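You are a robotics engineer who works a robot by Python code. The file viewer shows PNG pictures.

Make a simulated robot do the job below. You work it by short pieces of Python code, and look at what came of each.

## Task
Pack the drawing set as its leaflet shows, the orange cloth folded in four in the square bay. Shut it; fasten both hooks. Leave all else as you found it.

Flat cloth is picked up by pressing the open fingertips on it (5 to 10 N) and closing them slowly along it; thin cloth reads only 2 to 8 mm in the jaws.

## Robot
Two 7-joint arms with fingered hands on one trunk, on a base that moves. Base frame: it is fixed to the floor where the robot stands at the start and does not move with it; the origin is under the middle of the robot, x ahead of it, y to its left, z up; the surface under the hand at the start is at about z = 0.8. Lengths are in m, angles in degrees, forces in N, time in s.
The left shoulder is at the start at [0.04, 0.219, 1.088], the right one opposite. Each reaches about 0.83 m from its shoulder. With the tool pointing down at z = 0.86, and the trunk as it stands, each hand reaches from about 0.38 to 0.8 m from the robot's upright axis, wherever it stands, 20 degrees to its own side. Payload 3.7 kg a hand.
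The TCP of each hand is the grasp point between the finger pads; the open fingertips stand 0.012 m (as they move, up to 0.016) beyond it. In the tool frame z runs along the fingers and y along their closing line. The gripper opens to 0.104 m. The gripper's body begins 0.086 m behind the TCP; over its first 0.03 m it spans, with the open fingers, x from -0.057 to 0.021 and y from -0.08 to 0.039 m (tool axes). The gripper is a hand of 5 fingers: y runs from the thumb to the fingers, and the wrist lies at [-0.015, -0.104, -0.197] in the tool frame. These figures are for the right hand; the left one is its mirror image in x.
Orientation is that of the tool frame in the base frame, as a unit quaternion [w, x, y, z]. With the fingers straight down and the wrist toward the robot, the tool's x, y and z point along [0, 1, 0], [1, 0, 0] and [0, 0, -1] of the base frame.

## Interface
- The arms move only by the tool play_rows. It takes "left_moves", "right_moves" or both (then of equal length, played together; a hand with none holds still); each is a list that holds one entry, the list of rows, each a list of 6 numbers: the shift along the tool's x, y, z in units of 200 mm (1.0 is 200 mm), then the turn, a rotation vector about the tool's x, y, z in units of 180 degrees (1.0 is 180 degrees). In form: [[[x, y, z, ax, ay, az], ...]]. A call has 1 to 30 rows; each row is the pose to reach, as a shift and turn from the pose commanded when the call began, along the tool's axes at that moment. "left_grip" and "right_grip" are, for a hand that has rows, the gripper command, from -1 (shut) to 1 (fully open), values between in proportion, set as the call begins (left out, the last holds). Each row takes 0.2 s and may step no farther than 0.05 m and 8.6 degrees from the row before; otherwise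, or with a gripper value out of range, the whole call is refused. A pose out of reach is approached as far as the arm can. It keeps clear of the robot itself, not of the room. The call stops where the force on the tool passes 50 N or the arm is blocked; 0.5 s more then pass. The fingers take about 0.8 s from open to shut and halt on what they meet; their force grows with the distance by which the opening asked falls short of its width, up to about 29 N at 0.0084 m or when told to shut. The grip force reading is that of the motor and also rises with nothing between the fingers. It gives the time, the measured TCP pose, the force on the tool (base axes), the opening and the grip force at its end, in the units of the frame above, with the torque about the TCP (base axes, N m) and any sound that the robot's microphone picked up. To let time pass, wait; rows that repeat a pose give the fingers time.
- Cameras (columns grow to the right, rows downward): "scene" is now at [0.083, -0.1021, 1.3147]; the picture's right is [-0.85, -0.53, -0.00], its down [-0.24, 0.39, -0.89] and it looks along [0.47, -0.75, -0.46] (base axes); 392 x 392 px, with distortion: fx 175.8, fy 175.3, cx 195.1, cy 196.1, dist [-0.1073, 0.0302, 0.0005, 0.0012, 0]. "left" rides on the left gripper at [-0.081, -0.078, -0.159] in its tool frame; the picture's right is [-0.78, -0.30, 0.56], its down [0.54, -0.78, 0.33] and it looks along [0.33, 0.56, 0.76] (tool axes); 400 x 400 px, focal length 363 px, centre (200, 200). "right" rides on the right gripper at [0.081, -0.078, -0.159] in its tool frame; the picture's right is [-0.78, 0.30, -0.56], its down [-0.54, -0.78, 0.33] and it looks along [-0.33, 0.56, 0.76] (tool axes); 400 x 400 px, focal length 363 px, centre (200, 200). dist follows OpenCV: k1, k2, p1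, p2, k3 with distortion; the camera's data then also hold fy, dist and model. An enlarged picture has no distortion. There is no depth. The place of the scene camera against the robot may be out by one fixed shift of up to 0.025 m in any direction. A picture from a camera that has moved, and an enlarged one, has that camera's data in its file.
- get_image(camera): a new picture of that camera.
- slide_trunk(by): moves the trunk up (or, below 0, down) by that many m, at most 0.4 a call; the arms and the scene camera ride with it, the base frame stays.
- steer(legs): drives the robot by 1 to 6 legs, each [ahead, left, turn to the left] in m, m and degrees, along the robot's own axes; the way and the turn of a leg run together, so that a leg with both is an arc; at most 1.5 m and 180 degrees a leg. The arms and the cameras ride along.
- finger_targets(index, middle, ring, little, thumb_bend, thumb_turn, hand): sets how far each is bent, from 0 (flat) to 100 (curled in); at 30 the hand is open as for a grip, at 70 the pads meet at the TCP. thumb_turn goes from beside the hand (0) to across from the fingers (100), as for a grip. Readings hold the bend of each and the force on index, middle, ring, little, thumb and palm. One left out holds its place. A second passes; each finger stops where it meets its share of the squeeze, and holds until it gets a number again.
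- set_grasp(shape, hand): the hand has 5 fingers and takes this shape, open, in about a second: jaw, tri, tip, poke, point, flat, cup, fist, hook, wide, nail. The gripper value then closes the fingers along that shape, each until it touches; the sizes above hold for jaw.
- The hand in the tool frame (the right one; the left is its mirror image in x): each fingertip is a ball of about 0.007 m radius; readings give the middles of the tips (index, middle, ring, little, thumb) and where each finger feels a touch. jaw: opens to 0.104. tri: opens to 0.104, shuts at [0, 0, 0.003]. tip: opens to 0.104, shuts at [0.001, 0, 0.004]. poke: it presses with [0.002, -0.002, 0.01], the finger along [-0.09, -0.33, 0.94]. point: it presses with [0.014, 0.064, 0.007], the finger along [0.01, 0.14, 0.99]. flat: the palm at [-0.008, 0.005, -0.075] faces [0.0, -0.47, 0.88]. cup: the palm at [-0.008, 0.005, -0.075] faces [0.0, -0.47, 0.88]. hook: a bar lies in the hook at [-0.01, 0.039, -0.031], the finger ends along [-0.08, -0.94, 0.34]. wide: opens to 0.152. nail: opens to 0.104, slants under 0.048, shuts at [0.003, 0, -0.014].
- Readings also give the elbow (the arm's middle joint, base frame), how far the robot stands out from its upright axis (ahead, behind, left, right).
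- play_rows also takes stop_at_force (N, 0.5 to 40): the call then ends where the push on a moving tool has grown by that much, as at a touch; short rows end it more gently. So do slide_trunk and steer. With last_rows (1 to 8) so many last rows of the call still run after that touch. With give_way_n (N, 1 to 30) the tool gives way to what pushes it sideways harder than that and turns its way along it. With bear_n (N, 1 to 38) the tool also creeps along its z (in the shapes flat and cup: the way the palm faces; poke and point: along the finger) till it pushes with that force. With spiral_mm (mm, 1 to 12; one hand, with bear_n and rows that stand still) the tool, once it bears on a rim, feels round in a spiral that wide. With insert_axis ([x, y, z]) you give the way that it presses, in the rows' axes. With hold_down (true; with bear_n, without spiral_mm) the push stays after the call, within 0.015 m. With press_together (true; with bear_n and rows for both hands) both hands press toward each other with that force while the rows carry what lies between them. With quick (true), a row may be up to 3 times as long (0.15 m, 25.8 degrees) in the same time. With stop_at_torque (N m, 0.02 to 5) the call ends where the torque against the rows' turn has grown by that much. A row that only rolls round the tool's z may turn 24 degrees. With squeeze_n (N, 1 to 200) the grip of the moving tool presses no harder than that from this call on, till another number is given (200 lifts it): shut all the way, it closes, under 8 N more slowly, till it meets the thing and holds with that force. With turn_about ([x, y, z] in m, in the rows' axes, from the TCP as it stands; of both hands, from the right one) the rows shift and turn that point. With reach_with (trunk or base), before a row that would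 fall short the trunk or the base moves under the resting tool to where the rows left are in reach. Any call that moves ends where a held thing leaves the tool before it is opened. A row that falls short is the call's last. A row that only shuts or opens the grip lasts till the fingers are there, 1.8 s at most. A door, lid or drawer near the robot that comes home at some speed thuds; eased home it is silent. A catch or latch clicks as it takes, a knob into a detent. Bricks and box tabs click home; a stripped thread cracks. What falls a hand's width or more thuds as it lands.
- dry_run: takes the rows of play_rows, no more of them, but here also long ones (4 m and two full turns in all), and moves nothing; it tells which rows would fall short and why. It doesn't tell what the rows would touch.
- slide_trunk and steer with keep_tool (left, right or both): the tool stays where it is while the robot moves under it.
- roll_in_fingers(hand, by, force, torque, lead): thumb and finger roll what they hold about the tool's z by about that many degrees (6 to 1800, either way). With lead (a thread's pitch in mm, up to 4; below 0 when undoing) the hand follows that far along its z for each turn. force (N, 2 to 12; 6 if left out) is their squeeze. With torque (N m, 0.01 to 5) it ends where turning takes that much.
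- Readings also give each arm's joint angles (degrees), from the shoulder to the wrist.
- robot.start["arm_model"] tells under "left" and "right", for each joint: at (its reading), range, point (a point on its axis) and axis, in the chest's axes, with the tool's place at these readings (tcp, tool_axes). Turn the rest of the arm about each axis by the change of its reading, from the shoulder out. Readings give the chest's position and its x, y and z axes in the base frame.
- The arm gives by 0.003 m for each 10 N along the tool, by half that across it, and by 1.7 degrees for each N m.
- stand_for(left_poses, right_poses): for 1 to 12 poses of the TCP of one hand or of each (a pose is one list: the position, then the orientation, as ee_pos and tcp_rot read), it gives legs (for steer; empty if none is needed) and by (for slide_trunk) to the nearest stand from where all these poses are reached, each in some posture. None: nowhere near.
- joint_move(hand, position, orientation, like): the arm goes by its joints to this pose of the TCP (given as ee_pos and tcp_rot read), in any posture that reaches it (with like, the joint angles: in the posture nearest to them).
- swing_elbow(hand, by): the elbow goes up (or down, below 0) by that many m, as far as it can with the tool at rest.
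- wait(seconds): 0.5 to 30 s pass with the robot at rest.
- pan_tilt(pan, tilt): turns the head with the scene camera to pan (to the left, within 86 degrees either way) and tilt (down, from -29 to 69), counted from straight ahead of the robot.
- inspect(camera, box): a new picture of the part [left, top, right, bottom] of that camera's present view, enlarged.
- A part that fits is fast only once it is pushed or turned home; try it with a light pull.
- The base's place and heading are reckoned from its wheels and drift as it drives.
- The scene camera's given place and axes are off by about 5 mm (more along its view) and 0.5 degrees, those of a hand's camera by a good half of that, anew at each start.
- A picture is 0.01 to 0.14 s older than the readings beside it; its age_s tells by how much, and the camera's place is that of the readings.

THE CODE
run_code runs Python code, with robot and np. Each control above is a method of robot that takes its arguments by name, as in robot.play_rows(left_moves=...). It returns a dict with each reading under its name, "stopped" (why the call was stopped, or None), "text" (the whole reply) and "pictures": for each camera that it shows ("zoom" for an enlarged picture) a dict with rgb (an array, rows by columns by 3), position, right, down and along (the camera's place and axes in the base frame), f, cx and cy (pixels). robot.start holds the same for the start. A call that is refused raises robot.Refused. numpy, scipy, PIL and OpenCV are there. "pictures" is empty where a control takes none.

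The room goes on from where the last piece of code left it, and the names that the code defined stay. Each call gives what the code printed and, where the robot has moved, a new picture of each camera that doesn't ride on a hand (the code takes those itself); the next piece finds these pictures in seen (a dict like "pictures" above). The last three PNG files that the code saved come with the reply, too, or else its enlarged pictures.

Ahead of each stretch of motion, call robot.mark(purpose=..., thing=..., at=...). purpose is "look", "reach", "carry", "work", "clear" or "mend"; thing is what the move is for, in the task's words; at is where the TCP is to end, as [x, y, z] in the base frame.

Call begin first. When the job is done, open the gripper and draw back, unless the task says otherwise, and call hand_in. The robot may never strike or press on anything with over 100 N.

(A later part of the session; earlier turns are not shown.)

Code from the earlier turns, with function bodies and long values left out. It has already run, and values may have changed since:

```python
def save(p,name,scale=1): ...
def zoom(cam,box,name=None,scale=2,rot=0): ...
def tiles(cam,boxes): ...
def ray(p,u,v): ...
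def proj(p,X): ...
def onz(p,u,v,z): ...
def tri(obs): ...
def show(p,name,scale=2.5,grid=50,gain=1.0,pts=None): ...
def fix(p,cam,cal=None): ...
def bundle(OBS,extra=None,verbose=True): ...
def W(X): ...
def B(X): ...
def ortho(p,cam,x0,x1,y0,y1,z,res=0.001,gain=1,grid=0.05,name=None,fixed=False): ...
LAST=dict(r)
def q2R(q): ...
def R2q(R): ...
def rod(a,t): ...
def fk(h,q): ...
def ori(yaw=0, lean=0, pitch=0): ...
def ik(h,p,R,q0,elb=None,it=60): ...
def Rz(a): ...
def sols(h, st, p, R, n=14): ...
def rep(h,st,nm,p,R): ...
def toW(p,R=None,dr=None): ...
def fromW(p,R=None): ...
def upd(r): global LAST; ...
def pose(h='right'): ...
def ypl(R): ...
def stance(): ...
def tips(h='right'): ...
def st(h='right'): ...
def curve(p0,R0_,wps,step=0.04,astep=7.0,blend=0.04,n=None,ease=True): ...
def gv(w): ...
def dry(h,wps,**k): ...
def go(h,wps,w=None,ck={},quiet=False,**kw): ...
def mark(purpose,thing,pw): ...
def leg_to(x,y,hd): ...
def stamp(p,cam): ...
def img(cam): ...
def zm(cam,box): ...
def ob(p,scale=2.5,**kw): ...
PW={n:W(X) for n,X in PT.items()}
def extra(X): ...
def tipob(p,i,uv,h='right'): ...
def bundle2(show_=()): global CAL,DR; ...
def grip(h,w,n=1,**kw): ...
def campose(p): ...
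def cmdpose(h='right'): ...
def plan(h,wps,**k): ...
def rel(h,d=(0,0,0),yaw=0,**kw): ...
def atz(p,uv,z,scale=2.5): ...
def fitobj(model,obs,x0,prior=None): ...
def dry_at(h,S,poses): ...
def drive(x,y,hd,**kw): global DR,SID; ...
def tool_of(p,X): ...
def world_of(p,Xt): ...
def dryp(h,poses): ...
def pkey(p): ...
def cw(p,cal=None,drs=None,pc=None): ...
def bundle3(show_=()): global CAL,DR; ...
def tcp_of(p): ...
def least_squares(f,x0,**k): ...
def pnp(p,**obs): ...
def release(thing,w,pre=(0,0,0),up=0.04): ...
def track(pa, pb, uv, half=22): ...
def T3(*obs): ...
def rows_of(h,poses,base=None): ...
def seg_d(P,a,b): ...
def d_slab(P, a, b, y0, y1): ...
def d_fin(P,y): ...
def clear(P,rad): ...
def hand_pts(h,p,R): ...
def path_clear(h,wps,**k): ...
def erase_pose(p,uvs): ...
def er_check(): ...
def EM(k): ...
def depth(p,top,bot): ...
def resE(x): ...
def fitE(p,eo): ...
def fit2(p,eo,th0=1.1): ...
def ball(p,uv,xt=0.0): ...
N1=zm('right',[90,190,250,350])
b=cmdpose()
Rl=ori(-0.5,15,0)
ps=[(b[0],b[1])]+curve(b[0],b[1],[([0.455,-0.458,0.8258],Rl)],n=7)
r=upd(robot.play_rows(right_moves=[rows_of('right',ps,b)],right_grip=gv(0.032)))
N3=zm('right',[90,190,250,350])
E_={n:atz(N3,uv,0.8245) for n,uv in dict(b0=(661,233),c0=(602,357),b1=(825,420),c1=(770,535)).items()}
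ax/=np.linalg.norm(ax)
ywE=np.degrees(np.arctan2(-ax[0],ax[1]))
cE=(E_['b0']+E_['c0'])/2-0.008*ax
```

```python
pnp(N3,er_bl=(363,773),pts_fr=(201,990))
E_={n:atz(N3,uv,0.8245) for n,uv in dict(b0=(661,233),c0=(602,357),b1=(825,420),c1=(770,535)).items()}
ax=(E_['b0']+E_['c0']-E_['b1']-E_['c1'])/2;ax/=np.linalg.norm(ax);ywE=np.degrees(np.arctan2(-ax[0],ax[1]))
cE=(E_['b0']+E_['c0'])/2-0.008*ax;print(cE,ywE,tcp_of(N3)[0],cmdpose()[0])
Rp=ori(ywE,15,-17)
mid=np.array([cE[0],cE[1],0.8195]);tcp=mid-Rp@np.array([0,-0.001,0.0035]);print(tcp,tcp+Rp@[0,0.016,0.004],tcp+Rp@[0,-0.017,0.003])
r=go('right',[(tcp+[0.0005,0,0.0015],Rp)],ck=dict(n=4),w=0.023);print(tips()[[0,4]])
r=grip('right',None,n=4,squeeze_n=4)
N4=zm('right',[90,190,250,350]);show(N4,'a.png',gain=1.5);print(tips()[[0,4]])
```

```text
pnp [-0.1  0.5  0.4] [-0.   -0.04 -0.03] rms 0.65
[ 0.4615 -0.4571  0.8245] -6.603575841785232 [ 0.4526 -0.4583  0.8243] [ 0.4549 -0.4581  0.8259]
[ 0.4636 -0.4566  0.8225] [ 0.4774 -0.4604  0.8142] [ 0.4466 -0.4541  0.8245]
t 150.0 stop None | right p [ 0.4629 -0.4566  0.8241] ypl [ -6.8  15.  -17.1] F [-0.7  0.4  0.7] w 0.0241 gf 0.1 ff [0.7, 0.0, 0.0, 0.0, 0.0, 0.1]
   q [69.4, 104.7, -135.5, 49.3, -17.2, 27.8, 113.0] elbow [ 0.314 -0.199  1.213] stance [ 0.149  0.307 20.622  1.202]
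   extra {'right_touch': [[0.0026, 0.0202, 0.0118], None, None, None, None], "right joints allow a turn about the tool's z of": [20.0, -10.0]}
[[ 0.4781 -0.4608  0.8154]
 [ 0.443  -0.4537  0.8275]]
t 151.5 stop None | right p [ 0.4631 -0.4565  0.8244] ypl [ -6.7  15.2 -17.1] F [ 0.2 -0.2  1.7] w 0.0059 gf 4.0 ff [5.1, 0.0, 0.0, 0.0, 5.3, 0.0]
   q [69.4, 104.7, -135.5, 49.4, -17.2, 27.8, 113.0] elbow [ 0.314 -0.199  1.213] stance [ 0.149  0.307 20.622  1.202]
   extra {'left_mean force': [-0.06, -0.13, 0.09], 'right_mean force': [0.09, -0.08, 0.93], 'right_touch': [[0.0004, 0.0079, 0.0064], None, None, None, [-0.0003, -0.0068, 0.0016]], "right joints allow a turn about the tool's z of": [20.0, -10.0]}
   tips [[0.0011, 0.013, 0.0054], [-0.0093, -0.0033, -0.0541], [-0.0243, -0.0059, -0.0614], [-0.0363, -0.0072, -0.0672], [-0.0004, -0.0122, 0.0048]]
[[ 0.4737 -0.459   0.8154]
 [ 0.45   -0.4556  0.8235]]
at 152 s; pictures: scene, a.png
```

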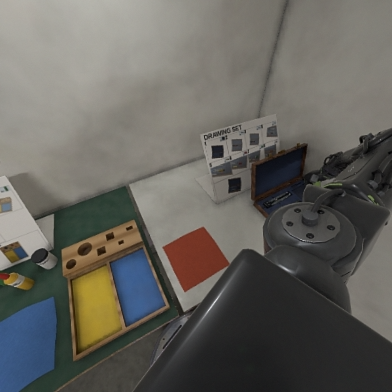

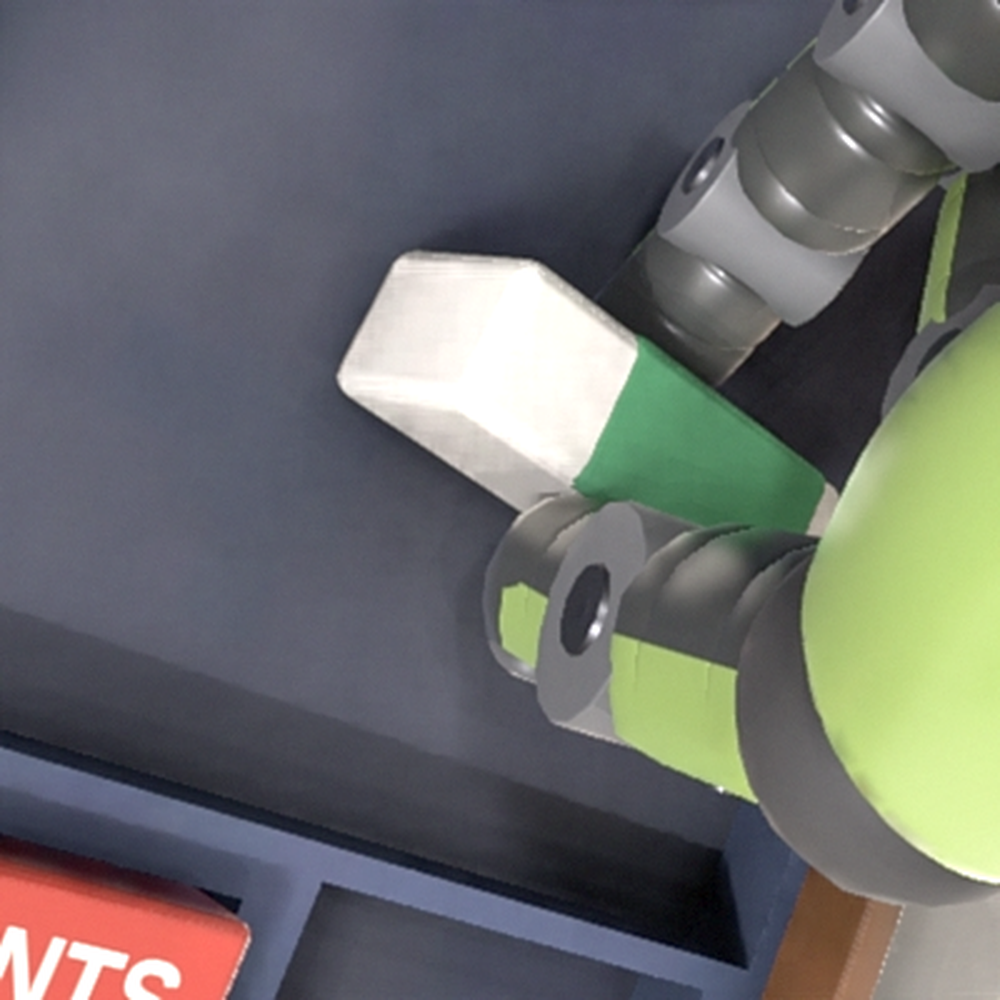

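```python
b=cmdpose();piv=b[1].T@(np.array([0.4558,-0.457,0.8052])-np.array([0.4622,-0.457,0.8236]))
ps=[]
for f,(x,z) in zip(np.linspace(0,1,7)[1:],[(0.457,0.8085),(0.462,0.810),(0.470,0.810),(0.478,0.8095),(0.484,0.809),(0.487,0.8085)]):
    R_=ori(ywE*(1-f)+0*f,15,-17+40*f);ps.append((np.array([x,-0.457,z+0.001])-R_@piv,R_))
print(robot.dry_run(right_moves=[rows_of('right',ps,b)])['text'][:60])
r=upd(robot.play_rows(right_moves=[rows_of('right',ps,b)]));st();print(tips()[[0,4]])
N5=zm('right',[90,170,270,350]);show(N5,'a.png',gain=1.5)
```

```text
every row is in reach
right fingertips at the last pose, as 
t 153.3 stop None | right p [ 0.4784 -0.4561  0.8271] ypl [ 0.2 15.  23. ] F [-0.5 -1.  -0.5] w 0.0057 gf 4.0 ff [4.8, 0.0, 0.0, 0.0, 4.9, 0.0]
   q [123.1, 126.9, -134.8, 31.3, -13.8, 52.9, 61.6] elbow [ 0.22  -0.183  1.094] stance [ 0.149  0.307 20.622  1.202]
   extra {'right_touch': [[0.0009, 0.0074, 0.0059], None, None, None, [0.0002, -0.0057, 0.0027]], "right joints allow a turn about the tool's z of": [200.0, -10.0]}
[[ 0.4925 -0.4549  0.8269]
 [ 0.4678 -0.4579  0.8199]]
at 153 s; pictures: scene, a.png
```

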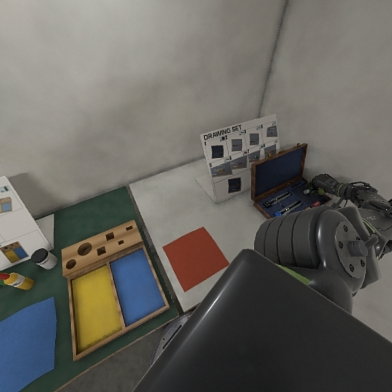

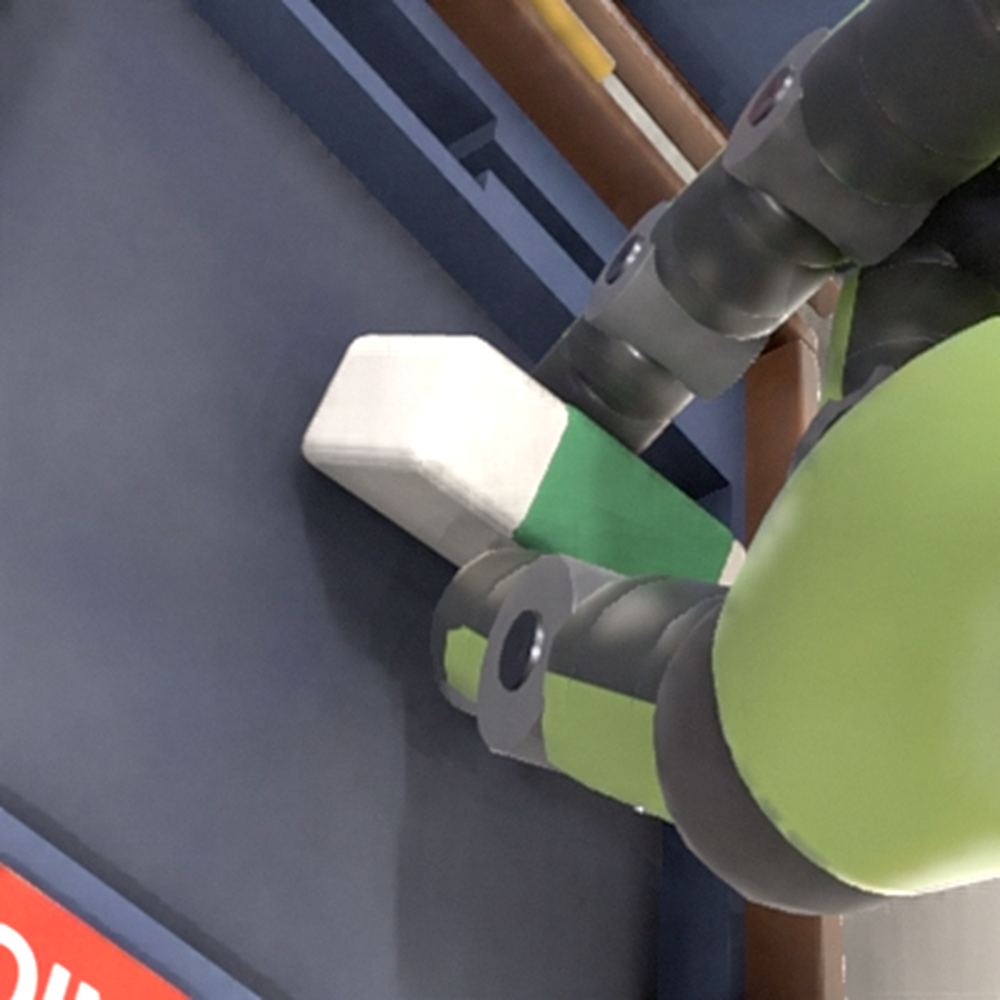

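```python
b=cmdpose()
ps=[(b[0]+[-0.001,0,0.0005],b[1]),(b[0]+[-0.002,0,0.001],b[1]),(b[0]+[-0.002,0,0.002],b[1])]+curve(b[0]+[-0.002,0,0.002],b[1],[([0.477,-0.457,0.835],ori(0,15,0))],n=5)
r=upd(robot.play_rows(right_moves=[rows_of('right',ps,b)],right_grip=gv(0.034)));st();print(tips()[[0,4]])
N6=zm('right',[70,170,270,370]);show(N6,'a.png',gain=1.5)
```

```text
t 155.2 stop None | right p [ 0.4754 -0.4561  0.8347] ypl [ 0.4 14.8 -0.1] F [-0.1 -0.3  0.2] w 0.0333 gf 0.0 ff [0.0, 0.1, 0.0, 0.0, 0.0, 0.1]
   q [98.0, 119.7, -133.2, 49.3, -26.0, 33.8, 90.9] elbow [ 0.234 -0.196  1.17 ] stance [ 0.149  0.307 20.622  1.203]
   extra {"right joints allow a turn about the tool's z of": [170.0, -20.0]}
[[ 0.4996 -0.4573  0.8312]
 [ 0.4504 -0.4569  0.8318]]
at 155 s; pictures: scene, a.png
```

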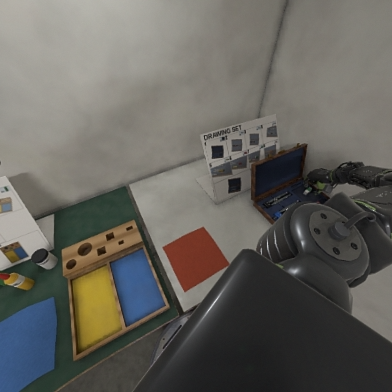

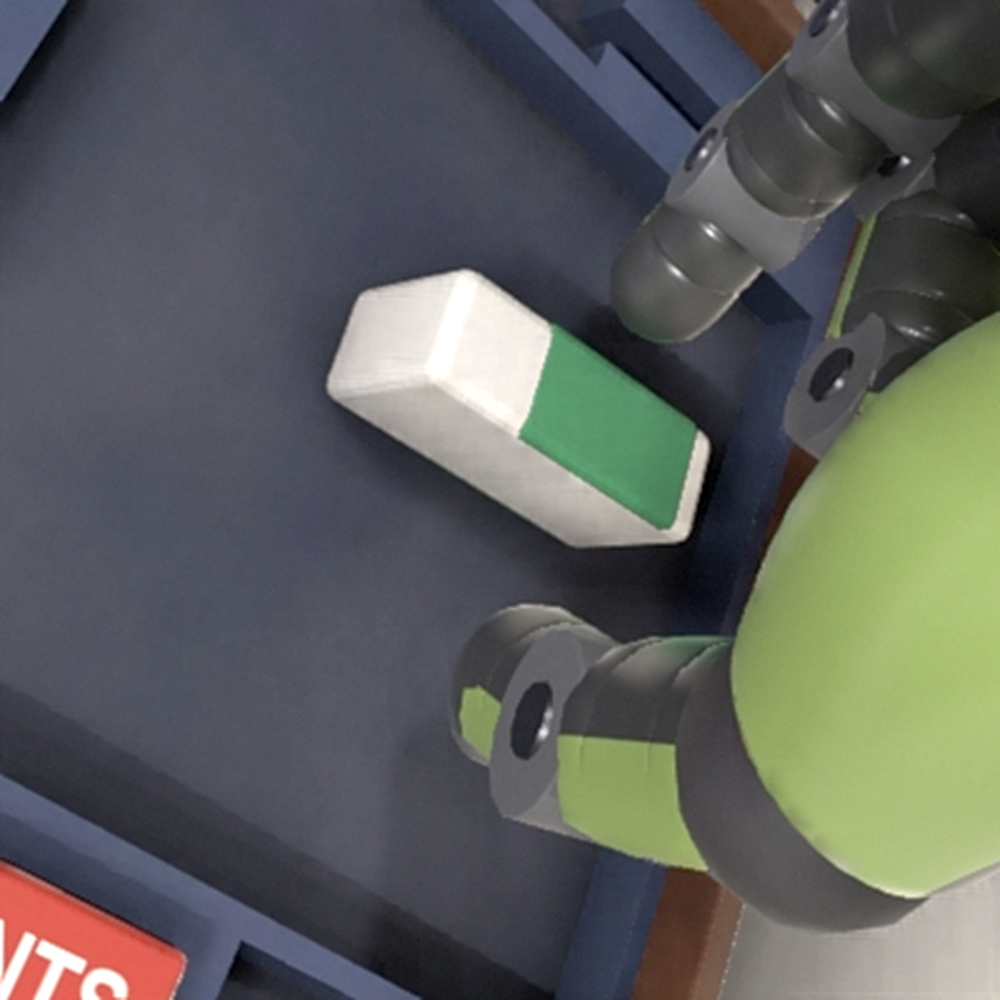

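```python
import inspect as _i
print(st('right')); print(tips('right'))
print({k:np.round(v,4).tolist() for k,v in PW.items()})
N7=zm('right',[70,170,270,370]); show(N7,'n7.png')
```

```text
t 155.2 stop None | right p [ 0.4754 -0.4561  0.8347] ypl [ 0.4 14.8 -0.1] F [-0.1 -0.3  0.2] w 0.0333 gf 0.0 ff [0.0, 0.1, 0.0, 0.0, 0.0, 0.1]
   q [98.0, 119.7, -133.2, 49.3, -26.0, 33.8, 90.9] elbow [ 0.234 -0.196  1.17 ] stance [ 0.149  0.307 20.622  1.203]
   extra {"right joints allow a turn about the tool's z of": [170.0, -20.0]}
None
[[ 0.4996 -0.4573  0.8312]
 [ 0.4718 -0.4534  0.8836]
 [ 0.4682 -0.4659  0.8953]
 [ 0.467  -0.4754  0.9031]
 [ 0.4504 -0.4569  0.8318]]
{'bar_bl': [0.4132, -0.1932, 0.8141], 'bar_br': [0.4147, -0.3053, 0.8143], 'bay_bl': [0.5244, -0.3861, 0.8142], 'bay_br': [0.5243, -0.499, 0.8142], 'bay_fl': [0.4218, -0.3862, 0.8142], 'bk_k1': [0.6259, 0.0719, 0.8161], 'bk_k2': [0.6086, 0.0709, 0.8164], 'bk_r1': [0.6168, 0.2049, 0.8188], 'bk_r2': [0.6048, 0.2042, 0.8188], 'bk_s1': [0.6409, 0.1529, 0.8093], 'bk_s2': [0.5858, 0.15, 0.8096], 'bk_t1': [0.6264, 0.0568, 0.8096], 'bk_t2': [0.609, 0.0563, 0.8103], 'bu_k1': [0.6908, 0.107, 0.8155], 'bu_k2': [0.6896, 0.0899, 0.8158], 'bu_r1': [0.8238, 0.097, 0.8188], 'bu_r2': [0.8232, 0.085, 0.8187], 'bu_s1': [0.7719, 0.1214, 0.8095], 'bu_s2': [0.7692, 0.0664, 0.8091], 'case_bl': [0.5549, -0.1775, 0.823], 'case_fl': [0.3936, -0.1807, 0.8212], 'case_fr': [0.3905, -0.5068, 0.823], 'cl_bl': [0.5629, 0.2487, 0.8006], 'cl_br': [0.566, 0.07, 0.8007], 'cl_fl': [0.3843, 0.2455, 0.8005], 'er_bl': [0.4186, -0.449, 0.8142], 'er_br': [0.4192, -0.4947, 0.8142], 'hinge1a': [0.5564, -0.2295, 0.8238], 'hinge1b': [0.556, -0.2573, 0.8243], 'ld_bl': [0.4153, -0.3145, 0.8142], 'ld_br': [0.4154, -0.3864, 0.8142], 'ld_fr': [0.3994, -0.3866, 0.8143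], 'lid_tl': [0.6251, -0.1791, 0.9778], 'lid_tr': [0.6094, -0.5064, 0.9866], 'pt_a': [0.7518, 0.1981, 0.8135], 'pt_b': [0.7486, 0.1589, 0.8137], 'pt_d': [0.7391, 0.199, 0.8006], 'pts_bl': [0.4156, -0.3999, 0.8141], 'pts_br': [0.4154, -0.4421, 0.8143], 's1_bl': [0.531, -0.2067, 0.8144], 's1_br': [0.5309, -0.3732, 0.8142], 's1_fl': [0.5018, -0.2067, 0.8142], 's1_fr': [0.5021, -0.3736, 0.8142], 's1_nbl': [0.5207, -0.1895, 0.8142], 's1_nfl': [0.5127, -0.1895, 0.8142], 's1_xb': [0.5461, -0.2743, 0.8142], 's2_bl': [0.4679, -0.2066, 0.8143], 's2_br': [0.4679, -0.3734, 0.8143], 's2_fl': [0.4389, -0.2067, 0.8142], 's2_fr': [0.4391, -0.3736, 0.8143], 'sd_bl': [0.5441, -0.406, 0.8141], 'sd_fl': [0.5291, -0.4057, 0.8142], 'pin1': [0.3809, -0.2523, 0.8127], 'pin2': [0.3806, -0.4323, 0.8133], 'pts_fr': [0.3989, -0.4419, 0.8144], 'bk_p1': [0.6222, 0.1521, 0.8152], 'bk_p2': [0.6054, 0.1511, 0.8145], 'pt_e': [0.7358, 0.1598, 0.8007], 'bar_fl': [0.4019, -0.1932, 0.8143], 'bar_fr': [0.3997, -0.3056, 0.8142], 'x1_a': [0.5015, -0.2737, 0.8143], 'x1_b': [0.5016, -0.2789, 0.8143], 'x1_c': [0.4869, -0.2742, 0.8142], 'x1_d': [0.4869, -0.2787, 0.8143], 'x2_a': [0.4827, -0.2741, 0.8141], 'x2_b': [0.4827, -0.2786, 0.8142], 'x2_c': [0.468, -0.2742, 0.8142], 'br_a': [0.9108, 0.0023, 0.8122], 'br_b': [0.9116, -0.0061, 0.8117], 'br_c': [0.8021, 0.0054, 0.8006], 'br_d': [0.8024, -0.0067, 0.8005], 'lp_bl': [0.8256, -0.0343, 0.8026], 'bar_m': [0.4148, -0.2813, 0.8142], 'ld_fl': [0.3993, -0.3145, 0.8142], 'pts_fl': [0.3993, -0.3992, 0.8142], 'x3_a': [0.4384, -0.2739, 0.8142], 'x3_b': [0.4384, -0.2785, 0.8142], 'x3_c': [0.424, -0.2738, 0.8143], 'x3_d': [0.4238, -0.2788, 0.8144], 'bay_fr': [0.4222, -0.4994, 0.8142], 'er_fl': [0.3967, -0.4487, 0.8142], 'er_fr': [0.397, -0.4951, 0.8142]}
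at 155 s; pictures: n7.png
```

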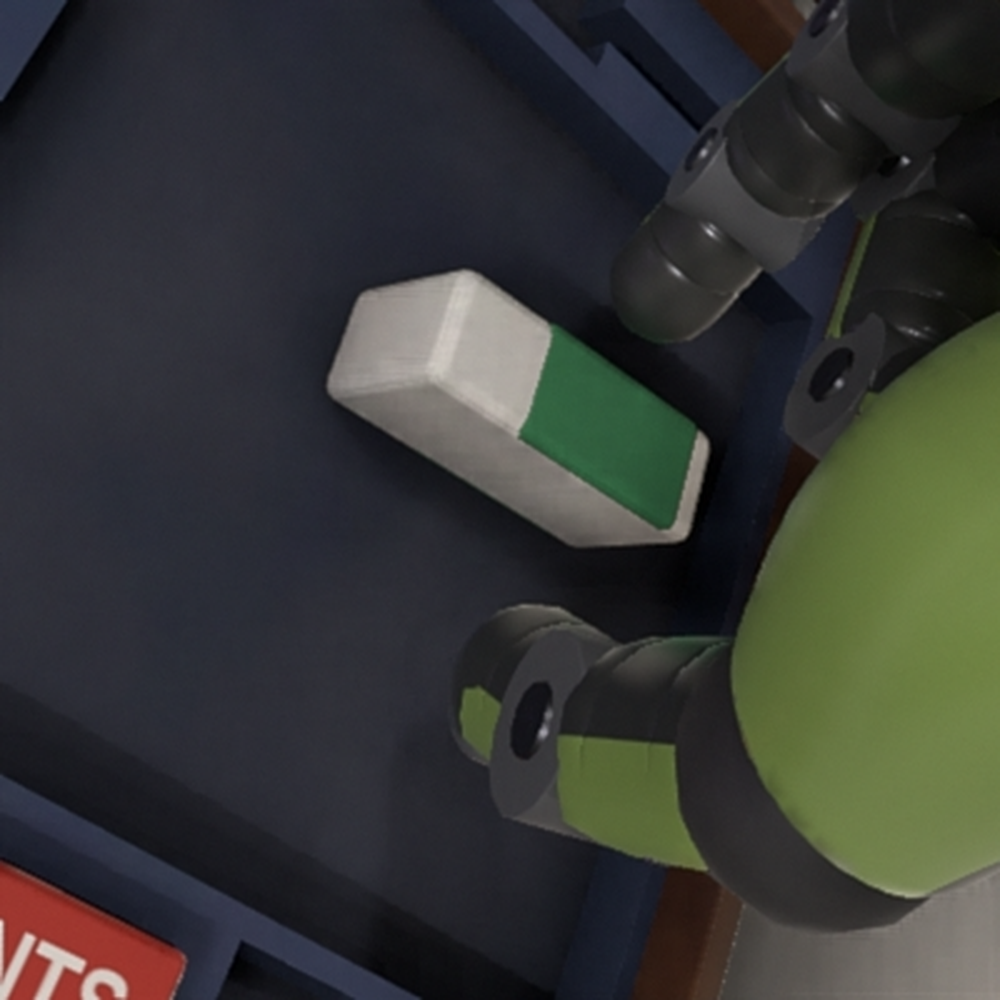

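```python
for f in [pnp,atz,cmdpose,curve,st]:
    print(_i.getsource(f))
pnp(N7,er_bl=(241,942),bay_br=(810,316))
for n,uv in dict(b0=(552,324),c0=(520,435),b1=(698,430),c1=(672,528)).items(): print(n,atz(N7,uv,0.8245))
print(cmdpose()[0], pose()[0], tcp_of(N7)[0])
```

```text
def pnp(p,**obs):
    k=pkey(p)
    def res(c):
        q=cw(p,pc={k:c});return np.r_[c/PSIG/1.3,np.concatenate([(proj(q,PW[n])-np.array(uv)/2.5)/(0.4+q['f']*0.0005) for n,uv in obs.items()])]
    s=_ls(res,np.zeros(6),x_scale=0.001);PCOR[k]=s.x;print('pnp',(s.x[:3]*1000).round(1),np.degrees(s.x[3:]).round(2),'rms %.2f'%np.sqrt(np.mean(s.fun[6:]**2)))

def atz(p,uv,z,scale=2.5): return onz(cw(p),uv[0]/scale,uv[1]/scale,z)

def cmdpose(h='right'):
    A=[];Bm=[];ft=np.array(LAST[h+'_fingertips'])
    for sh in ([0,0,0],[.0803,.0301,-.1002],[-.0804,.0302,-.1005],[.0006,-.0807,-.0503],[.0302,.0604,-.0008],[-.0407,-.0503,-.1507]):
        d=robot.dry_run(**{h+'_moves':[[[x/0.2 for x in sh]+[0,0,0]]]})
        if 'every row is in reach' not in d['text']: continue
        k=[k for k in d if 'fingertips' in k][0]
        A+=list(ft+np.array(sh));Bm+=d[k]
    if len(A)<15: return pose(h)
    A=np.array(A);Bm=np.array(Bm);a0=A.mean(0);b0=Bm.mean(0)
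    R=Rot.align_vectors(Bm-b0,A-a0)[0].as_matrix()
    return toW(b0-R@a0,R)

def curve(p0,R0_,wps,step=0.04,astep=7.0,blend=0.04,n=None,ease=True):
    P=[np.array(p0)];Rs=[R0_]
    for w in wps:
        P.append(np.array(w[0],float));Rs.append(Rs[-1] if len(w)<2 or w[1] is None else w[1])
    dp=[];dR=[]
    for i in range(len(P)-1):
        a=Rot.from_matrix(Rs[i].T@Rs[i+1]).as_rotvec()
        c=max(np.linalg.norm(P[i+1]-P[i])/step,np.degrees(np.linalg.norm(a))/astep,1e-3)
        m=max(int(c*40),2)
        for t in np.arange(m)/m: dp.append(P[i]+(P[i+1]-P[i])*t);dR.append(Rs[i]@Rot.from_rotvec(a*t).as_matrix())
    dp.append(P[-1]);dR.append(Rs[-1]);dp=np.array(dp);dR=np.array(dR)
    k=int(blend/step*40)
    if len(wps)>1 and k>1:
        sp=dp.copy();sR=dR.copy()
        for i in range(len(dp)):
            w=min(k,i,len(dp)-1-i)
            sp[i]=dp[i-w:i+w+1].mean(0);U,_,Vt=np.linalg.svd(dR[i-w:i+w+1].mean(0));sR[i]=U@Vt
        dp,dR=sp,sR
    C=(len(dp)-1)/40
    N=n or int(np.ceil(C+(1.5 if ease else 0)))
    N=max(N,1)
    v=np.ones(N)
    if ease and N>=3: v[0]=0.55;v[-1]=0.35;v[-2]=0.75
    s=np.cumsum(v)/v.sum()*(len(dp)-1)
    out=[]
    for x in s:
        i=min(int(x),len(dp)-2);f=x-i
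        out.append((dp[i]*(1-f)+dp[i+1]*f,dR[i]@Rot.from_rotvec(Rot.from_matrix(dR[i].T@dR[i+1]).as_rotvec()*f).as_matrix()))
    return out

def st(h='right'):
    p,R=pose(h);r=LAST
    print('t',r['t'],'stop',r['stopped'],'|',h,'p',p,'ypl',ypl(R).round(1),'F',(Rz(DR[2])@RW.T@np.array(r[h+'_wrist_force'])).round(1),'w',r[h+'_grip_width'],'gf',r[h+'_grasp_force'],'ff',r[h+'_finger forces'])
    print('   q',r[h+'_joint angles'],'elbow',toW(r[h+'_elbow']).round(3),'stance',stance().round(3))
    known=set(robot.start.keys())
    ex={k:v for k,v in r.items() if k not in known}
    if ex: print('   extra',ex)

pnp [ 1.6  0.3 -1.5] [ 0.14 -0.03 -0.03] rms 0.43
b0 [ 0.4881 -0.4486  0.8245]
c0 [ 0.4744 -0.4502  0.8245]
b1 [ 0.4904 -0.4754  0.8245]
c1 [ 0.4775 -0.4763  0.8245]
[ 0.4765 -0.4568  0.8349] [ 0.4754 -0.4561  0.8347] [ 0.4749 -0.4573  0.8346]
at 155 s; pictures: scene
```

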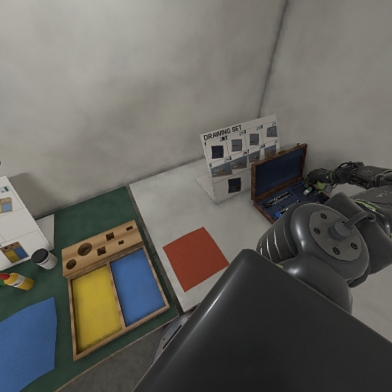

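```python
b=cmdpose()
tgt=b[0]+[-0.0225,0.0005,0.0025]
mark('mend','eraser',tgt)
go('right',[(b[0]+[0,0,0.006],None),(b[0]+[-0.0225,0.0005,0.006],None),(tgt,None)],ck=dict(step=0.012,blend=0.004))
print(tips('right')[[0,4]])
N8=zm('right',[70,170,270,370]); show(N8,'n8.png')
```

```text
t 156.6 stop None | right p [ 0.4532 -0.4541  0.8382] ypl [ 0.2 14.9  0.1] F [-0.2 -0.5  2.4] w 0.0337 gf 0.1 ff [2.6, 0.1, 0.0, 0.0, 0.1, 0.0]
   q [95.8, 123.1, -131.0, 52.1, -25.9, 33.9, 89.3] elbow [ 0.212 -0.197  1.176] stance [ 0.149  0.307 20.622  1.203]
   extra {'right_touch': [[0.0029, 0.0268, 0.0121], None, None, None, None], "right joints allow a turn about the tool's z of": [170.0, -20.0]}
[[ 0.4777 -0.4547  0.8344]
 [ 0.4282 -0.4549  0.8352]]
at 157 s; pictures: scene, n8.png
```

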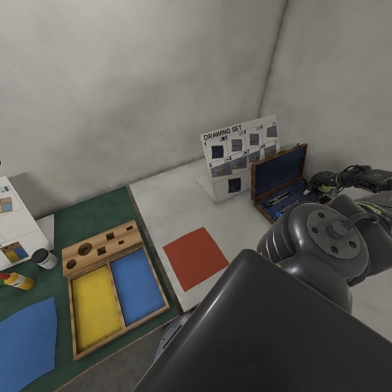

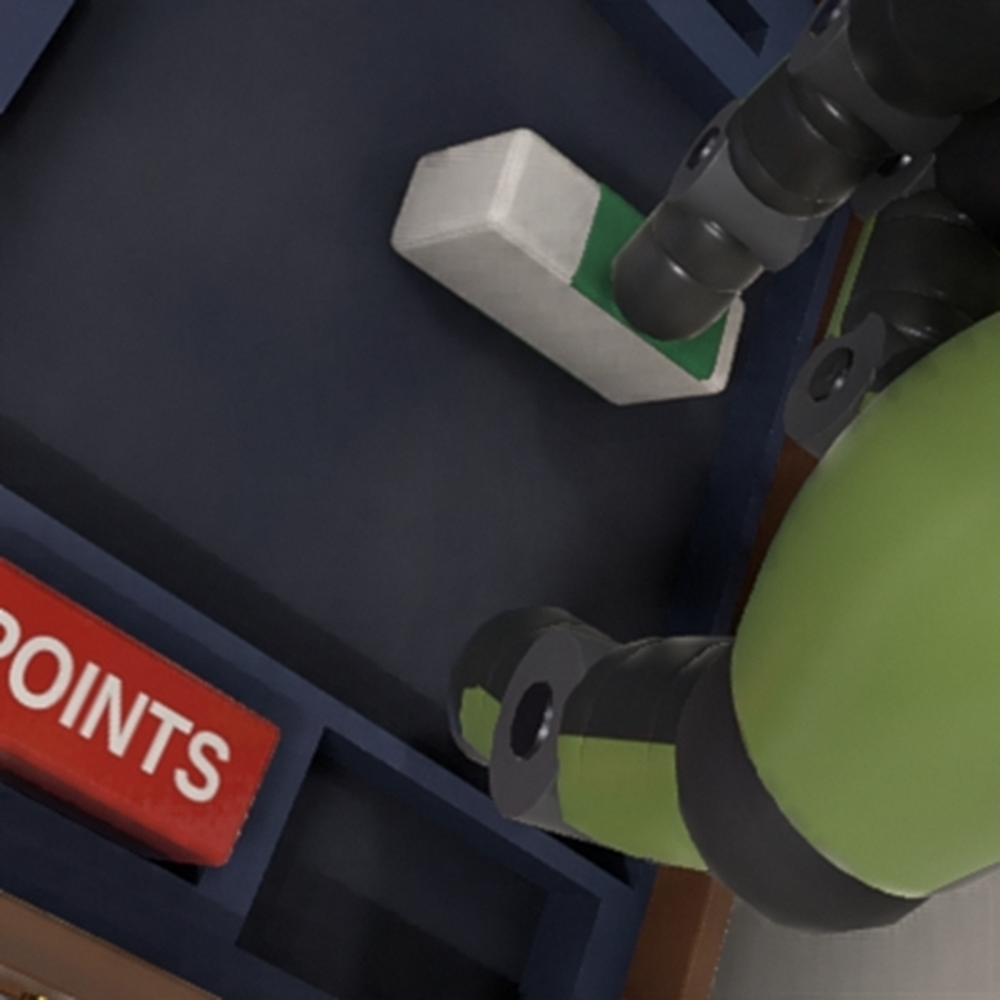

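```python
pnp(N8,er_bl=(326,729),er_br=(600,901),er_fl=(236,944),pts_br=(285,714),bay_br=(842,170)) if False else pnp(N8,er_bl=(326,729),er_br=(600,901),er_fl=(236,944))
for n,uv in dict(b0=(600,184),c0=(572,284),b1=(732,291),c1=(702,380)).items(): print(n,atz(N8,uv,0.825))
print('floor corners',atz(N8,(392,243),0.8055),atz(N8,(620,403),0.8055))
print(tcp_of(N8)[0],'touch',world_of(N8,np.array([0.0029,0.0268,0.0121])),'ball',world_of(N8,np.array(LAST['right_fingertips'][0])),LAST['right_fingertips'])
print(cmdpose()[0])
```

```text
pnp [-0.6 -0.1 -0.2] [-0.02  0.03  0.15] rms 0.78
b0 [ 0.4875 -0.4473  0.825 ]
c0 [ 0.4738 -0.4489  0.825 ]
b1 [ 0.4899 -0.4736  0.825 ]
c1 [ 0.4763 -0.4736  0.825 ]
floor corners [ 0.4742 -0.4362  0.8055] [ 0.4784 -0.4789  0.8055]
[ 0.4532 -0.4554  0.8373] touch [ 0.4799 -0.4555  0.8248] ball [ 0.4777 -0.4559  0.8334] [[0.0003, 0.0245, 0.0039], [-0.0094, -0.0035, -0.0472], [-0.0249, -0.0074, -0.0561], [-0.036, -0.0086, -0.0612], [0.0001, -0.025, 0.003]]
[ 0.4543 -0.4566  0.8375]
at 157 s; pictures: scene
```

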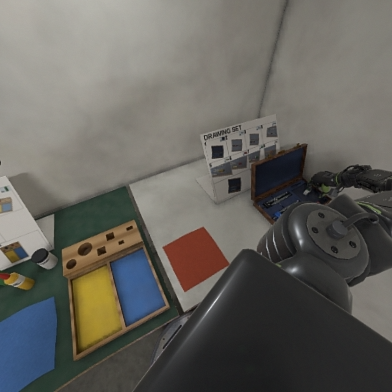

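```python
b=cmdpose()
path=[(-0.002,0),(-0.005,0),(-0.008,-0.0003),(-0.011,-0.0009),(-0.014,-0.0018),(-0.017,-0.003),(-0.019,-0.004)]
mark('mend','eraser',b[0]+[-0.019,0,-0.004])
r=upd(robot.play_rows(right_moves=[rows_of('right',[(b[0]+[dx,-0.08*dx,dz],b[1]) for dx,dz in path],b)],bear_n=2));st()
N9=zm('right',[70,170,270,370]); show(N9,'n9.png')
```

```text
t 158.3 stop None | right p [ 0.4343 -0.4536  0.8307] ypl [ 0.3 14.8 -0.1] F [ 0.3 -0.3 -1.1] w 0.0336 gf 0.0 ff [0.0, 0.0, 0.0, 0.1, 0.0, 0.0]
   q [96.4, 125.5, -131.3, 53.0, -25.9, 34.2, 87.3] elbow [ 0.202 -0.196  1.17 ] stance [ 0.149  0.307 20.622  1.203]
   extra {"right joints allow a turn about the tool's z of": [170.0, -30.0]}
at 158 s; pictures: scene, n9.png
```

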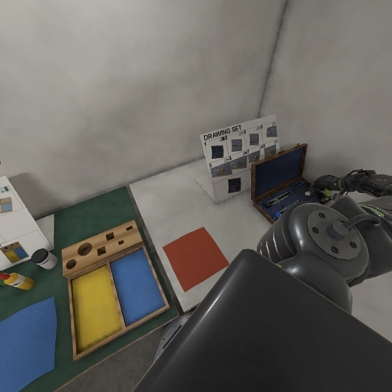

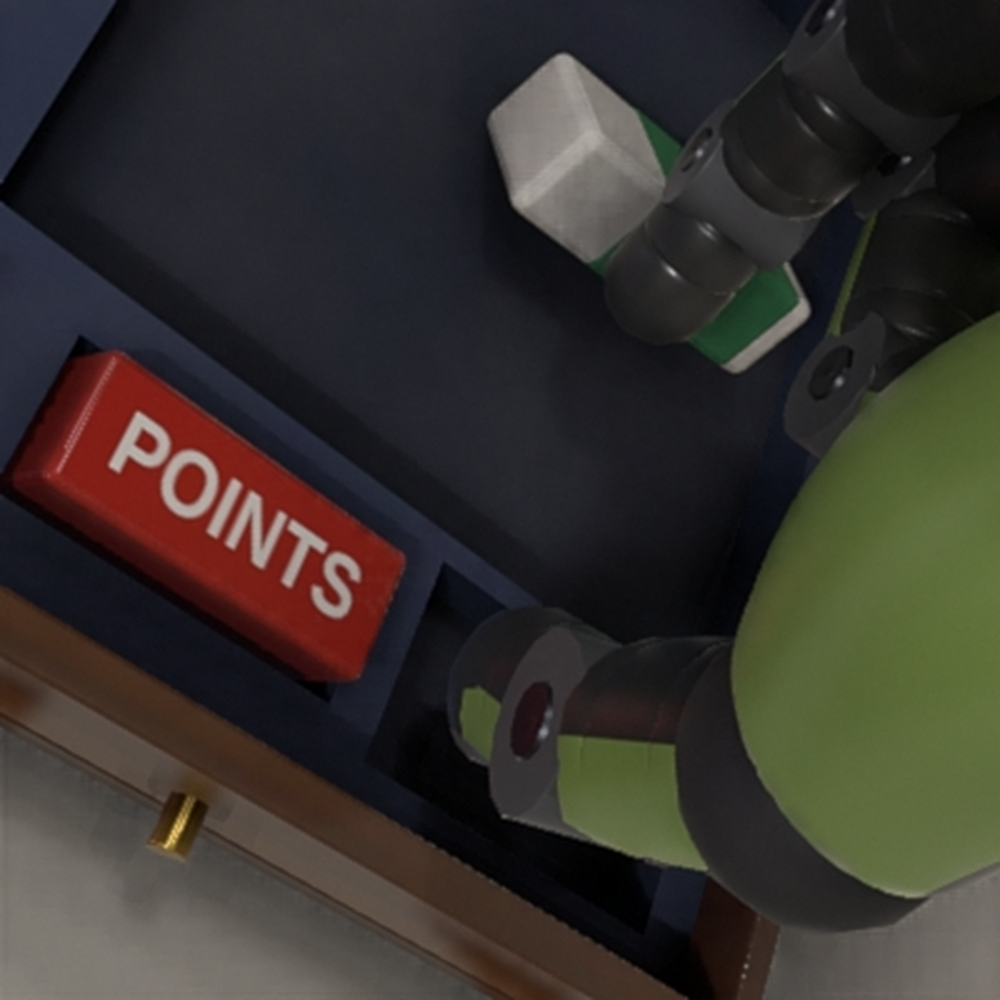

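```python
b=cmdpose();print(b[0])
tgt=np.array([0.466,-0.4568,0.8335])
mark('mend','eraser',tgt)
ps=[(b[0]+[-0.002,0,0.002],b[1]),(b[0]+[-0.003,0,0.006],b[1]),(b[0]+[0.0,0,0.009],b[1]),(b[0]+[0.010,-0.001,0.009],b[1]),(tgt+[-0.008,0,0.003],b[1]),(tgt,b[1])]
r=upd(robot.play_rows(right_moves=[rows_of('right',ps,b)]));st()
N10=zm('right',[70,170,270,370]); show(N10,'n10.png')
```

```text
[ 0.4346 -0.4542  0.8318]
t 160.0 stop None | right p [ 0.466  -0.4572  0.8338] ypl [ 0.3 14.8 -0.1] F [-0.6 -0.   0. ] w 0.0336 gf 0.0 ff [0.1, 0.1, 0.0, 0.0, 0.1, 0.0]
   q [97.3, 120.8, -133.0, 50.0, -25.0, 33.9, 89.4] elbow [ 0.227 -0.196  1.171] stance [ 0.149  0.307 20.622  1.203]
   extra {"right joints allow a turn about the tool's z of": [170.0, -20.0]}
at 160 s; pictures: scene, n10.png
```

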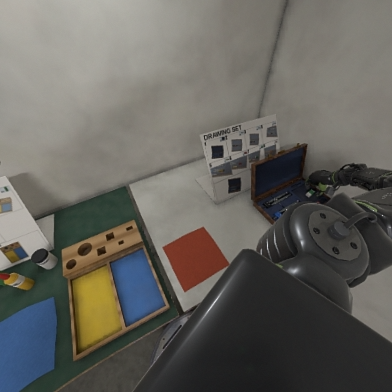

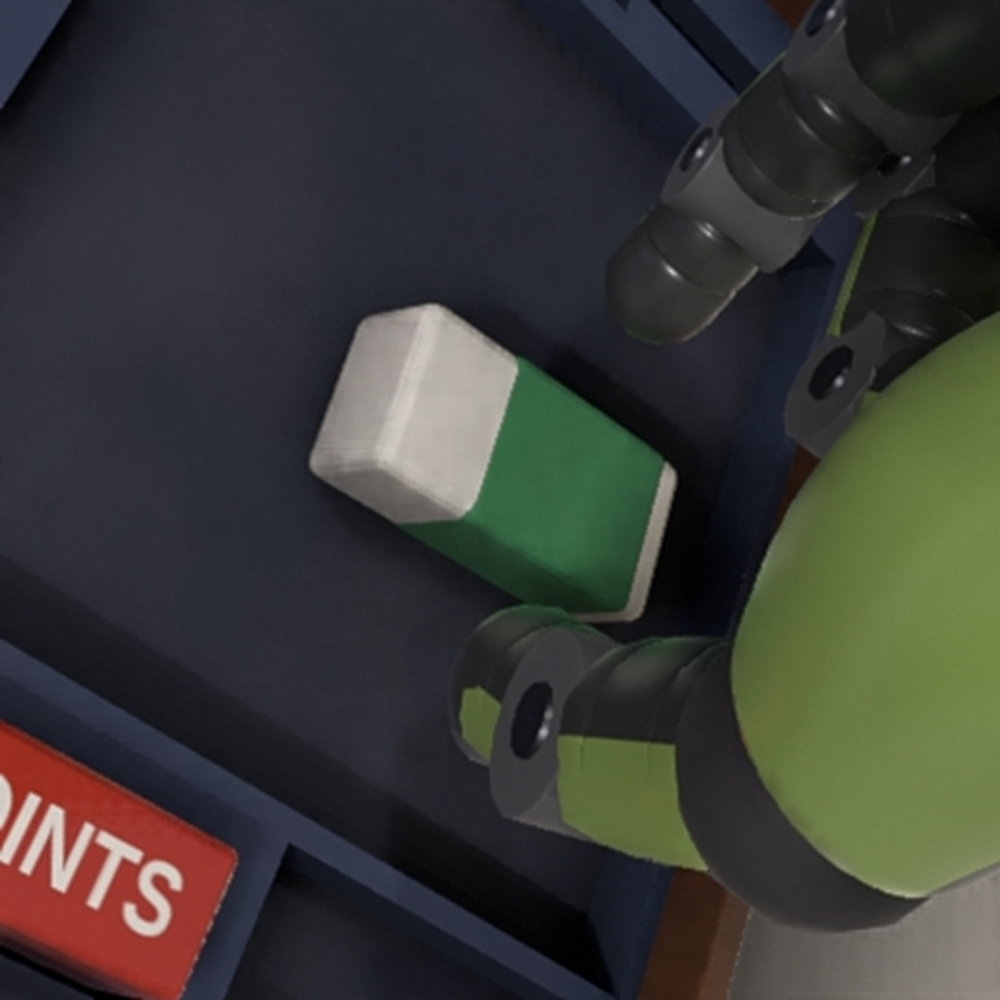

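```python
pnp(N10,er_bl=(289,844),bay_br=(833,262))
C={n:atz(N10,uv,0.8168) for n,uv in dict(b0=(519,359),c0=(473,508),b1=(665,463),c1=(627,606)).items()}
print(C)
ctr=np.mean(list(C.values()),0);ax=(C['b0']+C['c0']-C['b1']-C['c1']);ax/=np.linalg.norm(ax)
print('sleeve ctr',ctr,'yaw',np.degrees(np.arctan2(-ax[0],ax[1])),'centre',ctr+ax*0.00525)
print('floor FL',atz(N10,(311,468),0.8055),'BL',atz(N10,(360,321),0.8055))
print(tcp_of(N10)[0],cmdpose()[0])
for pit in (-15,-20):
    dry('right',[([0.466,-0.4568,0.845],None),([0.4125,-0.4718,0.845],ori(0,15,pit)),([0.4125,-0.4718,0.826],None)])
    path_clear('right',[([0.466,-0.4568,0.845],None),([0.4125,-0.4718,0.845],ori(0,15,pit)),([0.4125,-0.4718,0.826],None)])
```

```text
pnp [-0.1 -0.2 -0.3] [-0.01  0.   -0.11] rms 0.21
{'b0': array([ 0.4762, -0.4509,  0.8168]), 'c0': array([ 0.4578, -0.4527,  0.8168]), 'b1': array([ 0.4783, -0.4778,  0.8168]), 'c1': array([ 0.4598, -0.4794,  0.8168])}
sleeve ctr [ 0.468  -0.4652  0.8168] yaw 4.495607235149316 centre [ 0.4676 -0.46    0.8168]
floor FL [ 0.4554 -0.4386  0.8055] BL [ 0.4733 -0.4363  0.8055]
[ 0.4655 -0.4573  0.8331] [ 0.4661 -0.4569  0.8336]
5 rows: every row is in reach
{'back': 0.45, 'right': 0.017, 'sheet': 0.136, 'fin': 0.164, 'lid': 0.056}
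6 rows: every row is in reach
{'back': 0.449, 'right': 0.016, 'sheet': 0.134, 'fin': 0.163, 'lid': 0.055}
at 160 s; pictures: scene
```

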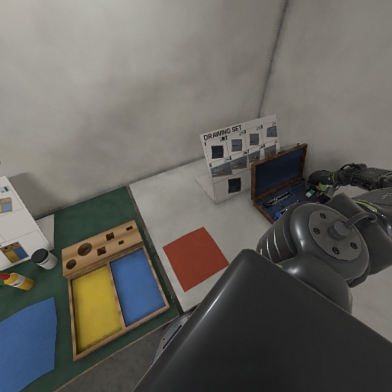

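```python
tgt=np.array([0.4675,-0.4588,0.8188])
mark('mend','eraser',tgt)
go('right',[(tgt,ori(4.5,15,0))],w=0.028,ck=dict(step=0.008))
N11=zm('right',[70,170,290,390]); show(N11,'n11.png')
print(tips('right')[[0,4]])
```

```text
t 161.2 stop None | right p [ 0.4657 -0.4585  0.8195] ypl [ 4.6 15.1  0.2] F [ 0.   0.8 -0.4] w 0.0274 gf 0.0 ff [0.0, 0.0, 0.0, 0.0, 0.1, 0.0]
   q [106.5, 119.8, -138.0, 42.1, -25.4, 40.0, 82.4] elbow [ 0.239 -0.198  1.146] stance [ 0.149  0.307 20.622  1.203]
   extra {"right joints allow a turn about the tool's z of": [170.0, -10.0]}
[[ 0.4877 -0.4578  0.8156]
 [ 0.4442 -0.4615  0.8167]]
at 161 s; pictures: scene, n11.png
```

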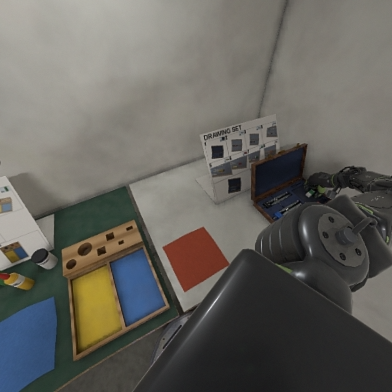

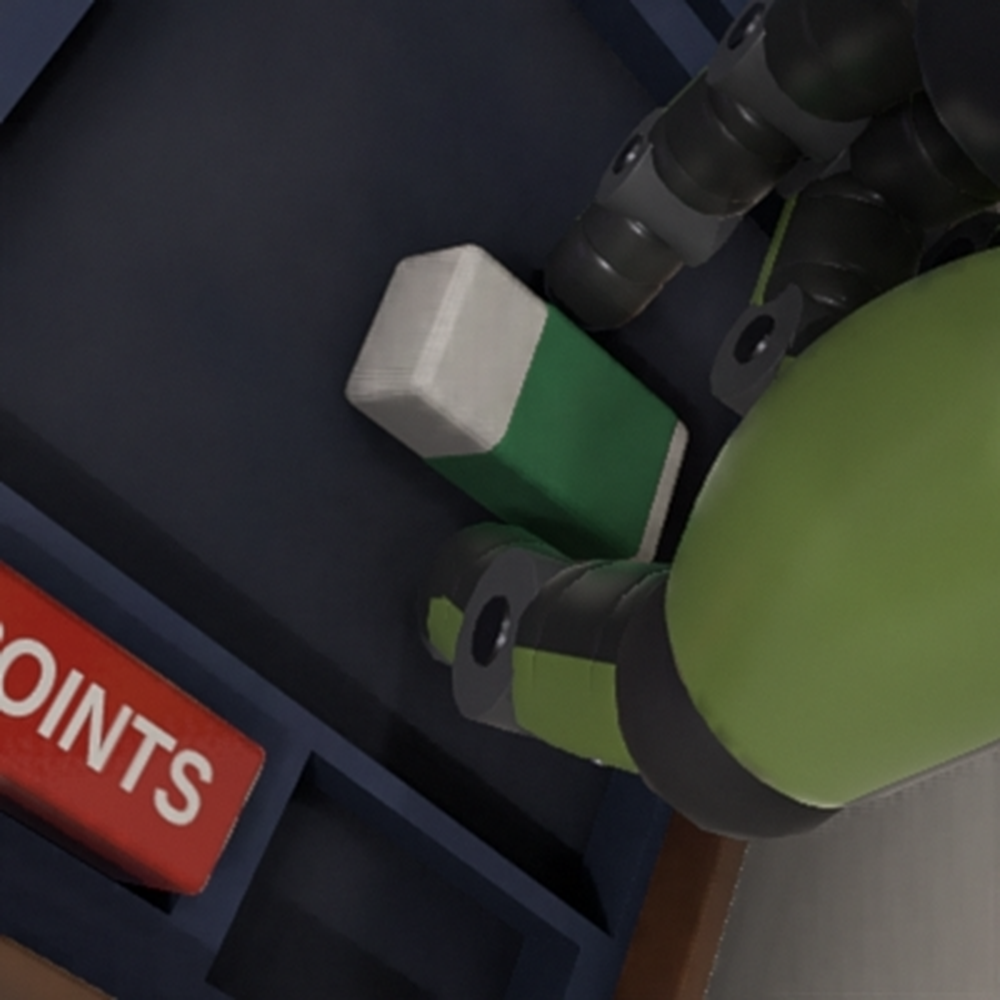

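```python
pnp(N11,er_bl=(313,750),er_br=(580,944),er_fl=(206,981),bay_fr=(613,937),pts_fr=(171,913))
ft=np.array(LAST['right_fingertips']);print(tcp_of(N11)[0],world_of(N11,ft[0]),world_of(N11,ft[4]),ft[[0,4]])
print({n:atz(N11,uv,0.8168) for n,uv in dict(b0=(549,305),c0=(500,441),b1=(677,421)).items()})
```

```text
pnp [-0.9  0.1 -0.8] [0.   0.03 0.2 ] rms 1.66
[ 0.4663 -0.4591  0.8184] [ 0.4883 -0.4583  0.8144] [ 0.4449 -0.4622  0.8158] [[ 0.      0.022   0.0041]
 [-0.0005 -0.0216  0.0029]]
{'b0': array([ 0.4765, -0.4504,  0.8168]), 'c0': array([ 0.458 , -0.4521,  0.8168]), 'b1': array([ 0.4786, -0.4772,  0.8168])}
at 161 s; pictures: none, as the robot has not moved
```

```python
b=cmdpose()
mark('mend','eraser',b[0]+[0.0005,0,-0.001])
r=upd(robot.play_rows(right_moves=[rows_of('right',[(b[0]+[0.0005,0,-0.001],b[1])]*4,b)],right_grip=-1,squeeze_n=4));st()
N12=zm('right',[70,170,290,390]); show(N12,'n12.png')
print(tips('right')[[0,4]])
```

```text
t 162.4 stop None | right p [ 0.4676 -0.4589  0.819 ] ypl [ 4.5 15.1  0.2] F [-0.5  0.5  0.3] w 0.0154 gf 4.2 ff [5.0, 0.0, 0.1, 0.0, 4.6, 0.1]
   q [106.8, 119.7, -138.2, 41.9, -25.3, 40.0, 82.4] elbow [ 0.242 -0.197  1.146] stance [ 0.149  0.307 20.622  1.203]
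   extra {'left_mean force': [0.08, -0.12, -0.21], 'right_mean force': [0.43, -0.11, 0.89], 'right_touch': [[0.001, 0.0092, 0.0053], None, None, None, [0.0009, -0.0117, 0.0029]], "right joints allow a turn about the tool's z of": [170.0, -10.0]}
[[ 0.4805 -0.4581  0.8146]
 [ 0.4497 -0.4601  0.8163]]
at 162 s; pictures: scene, n12.png
```

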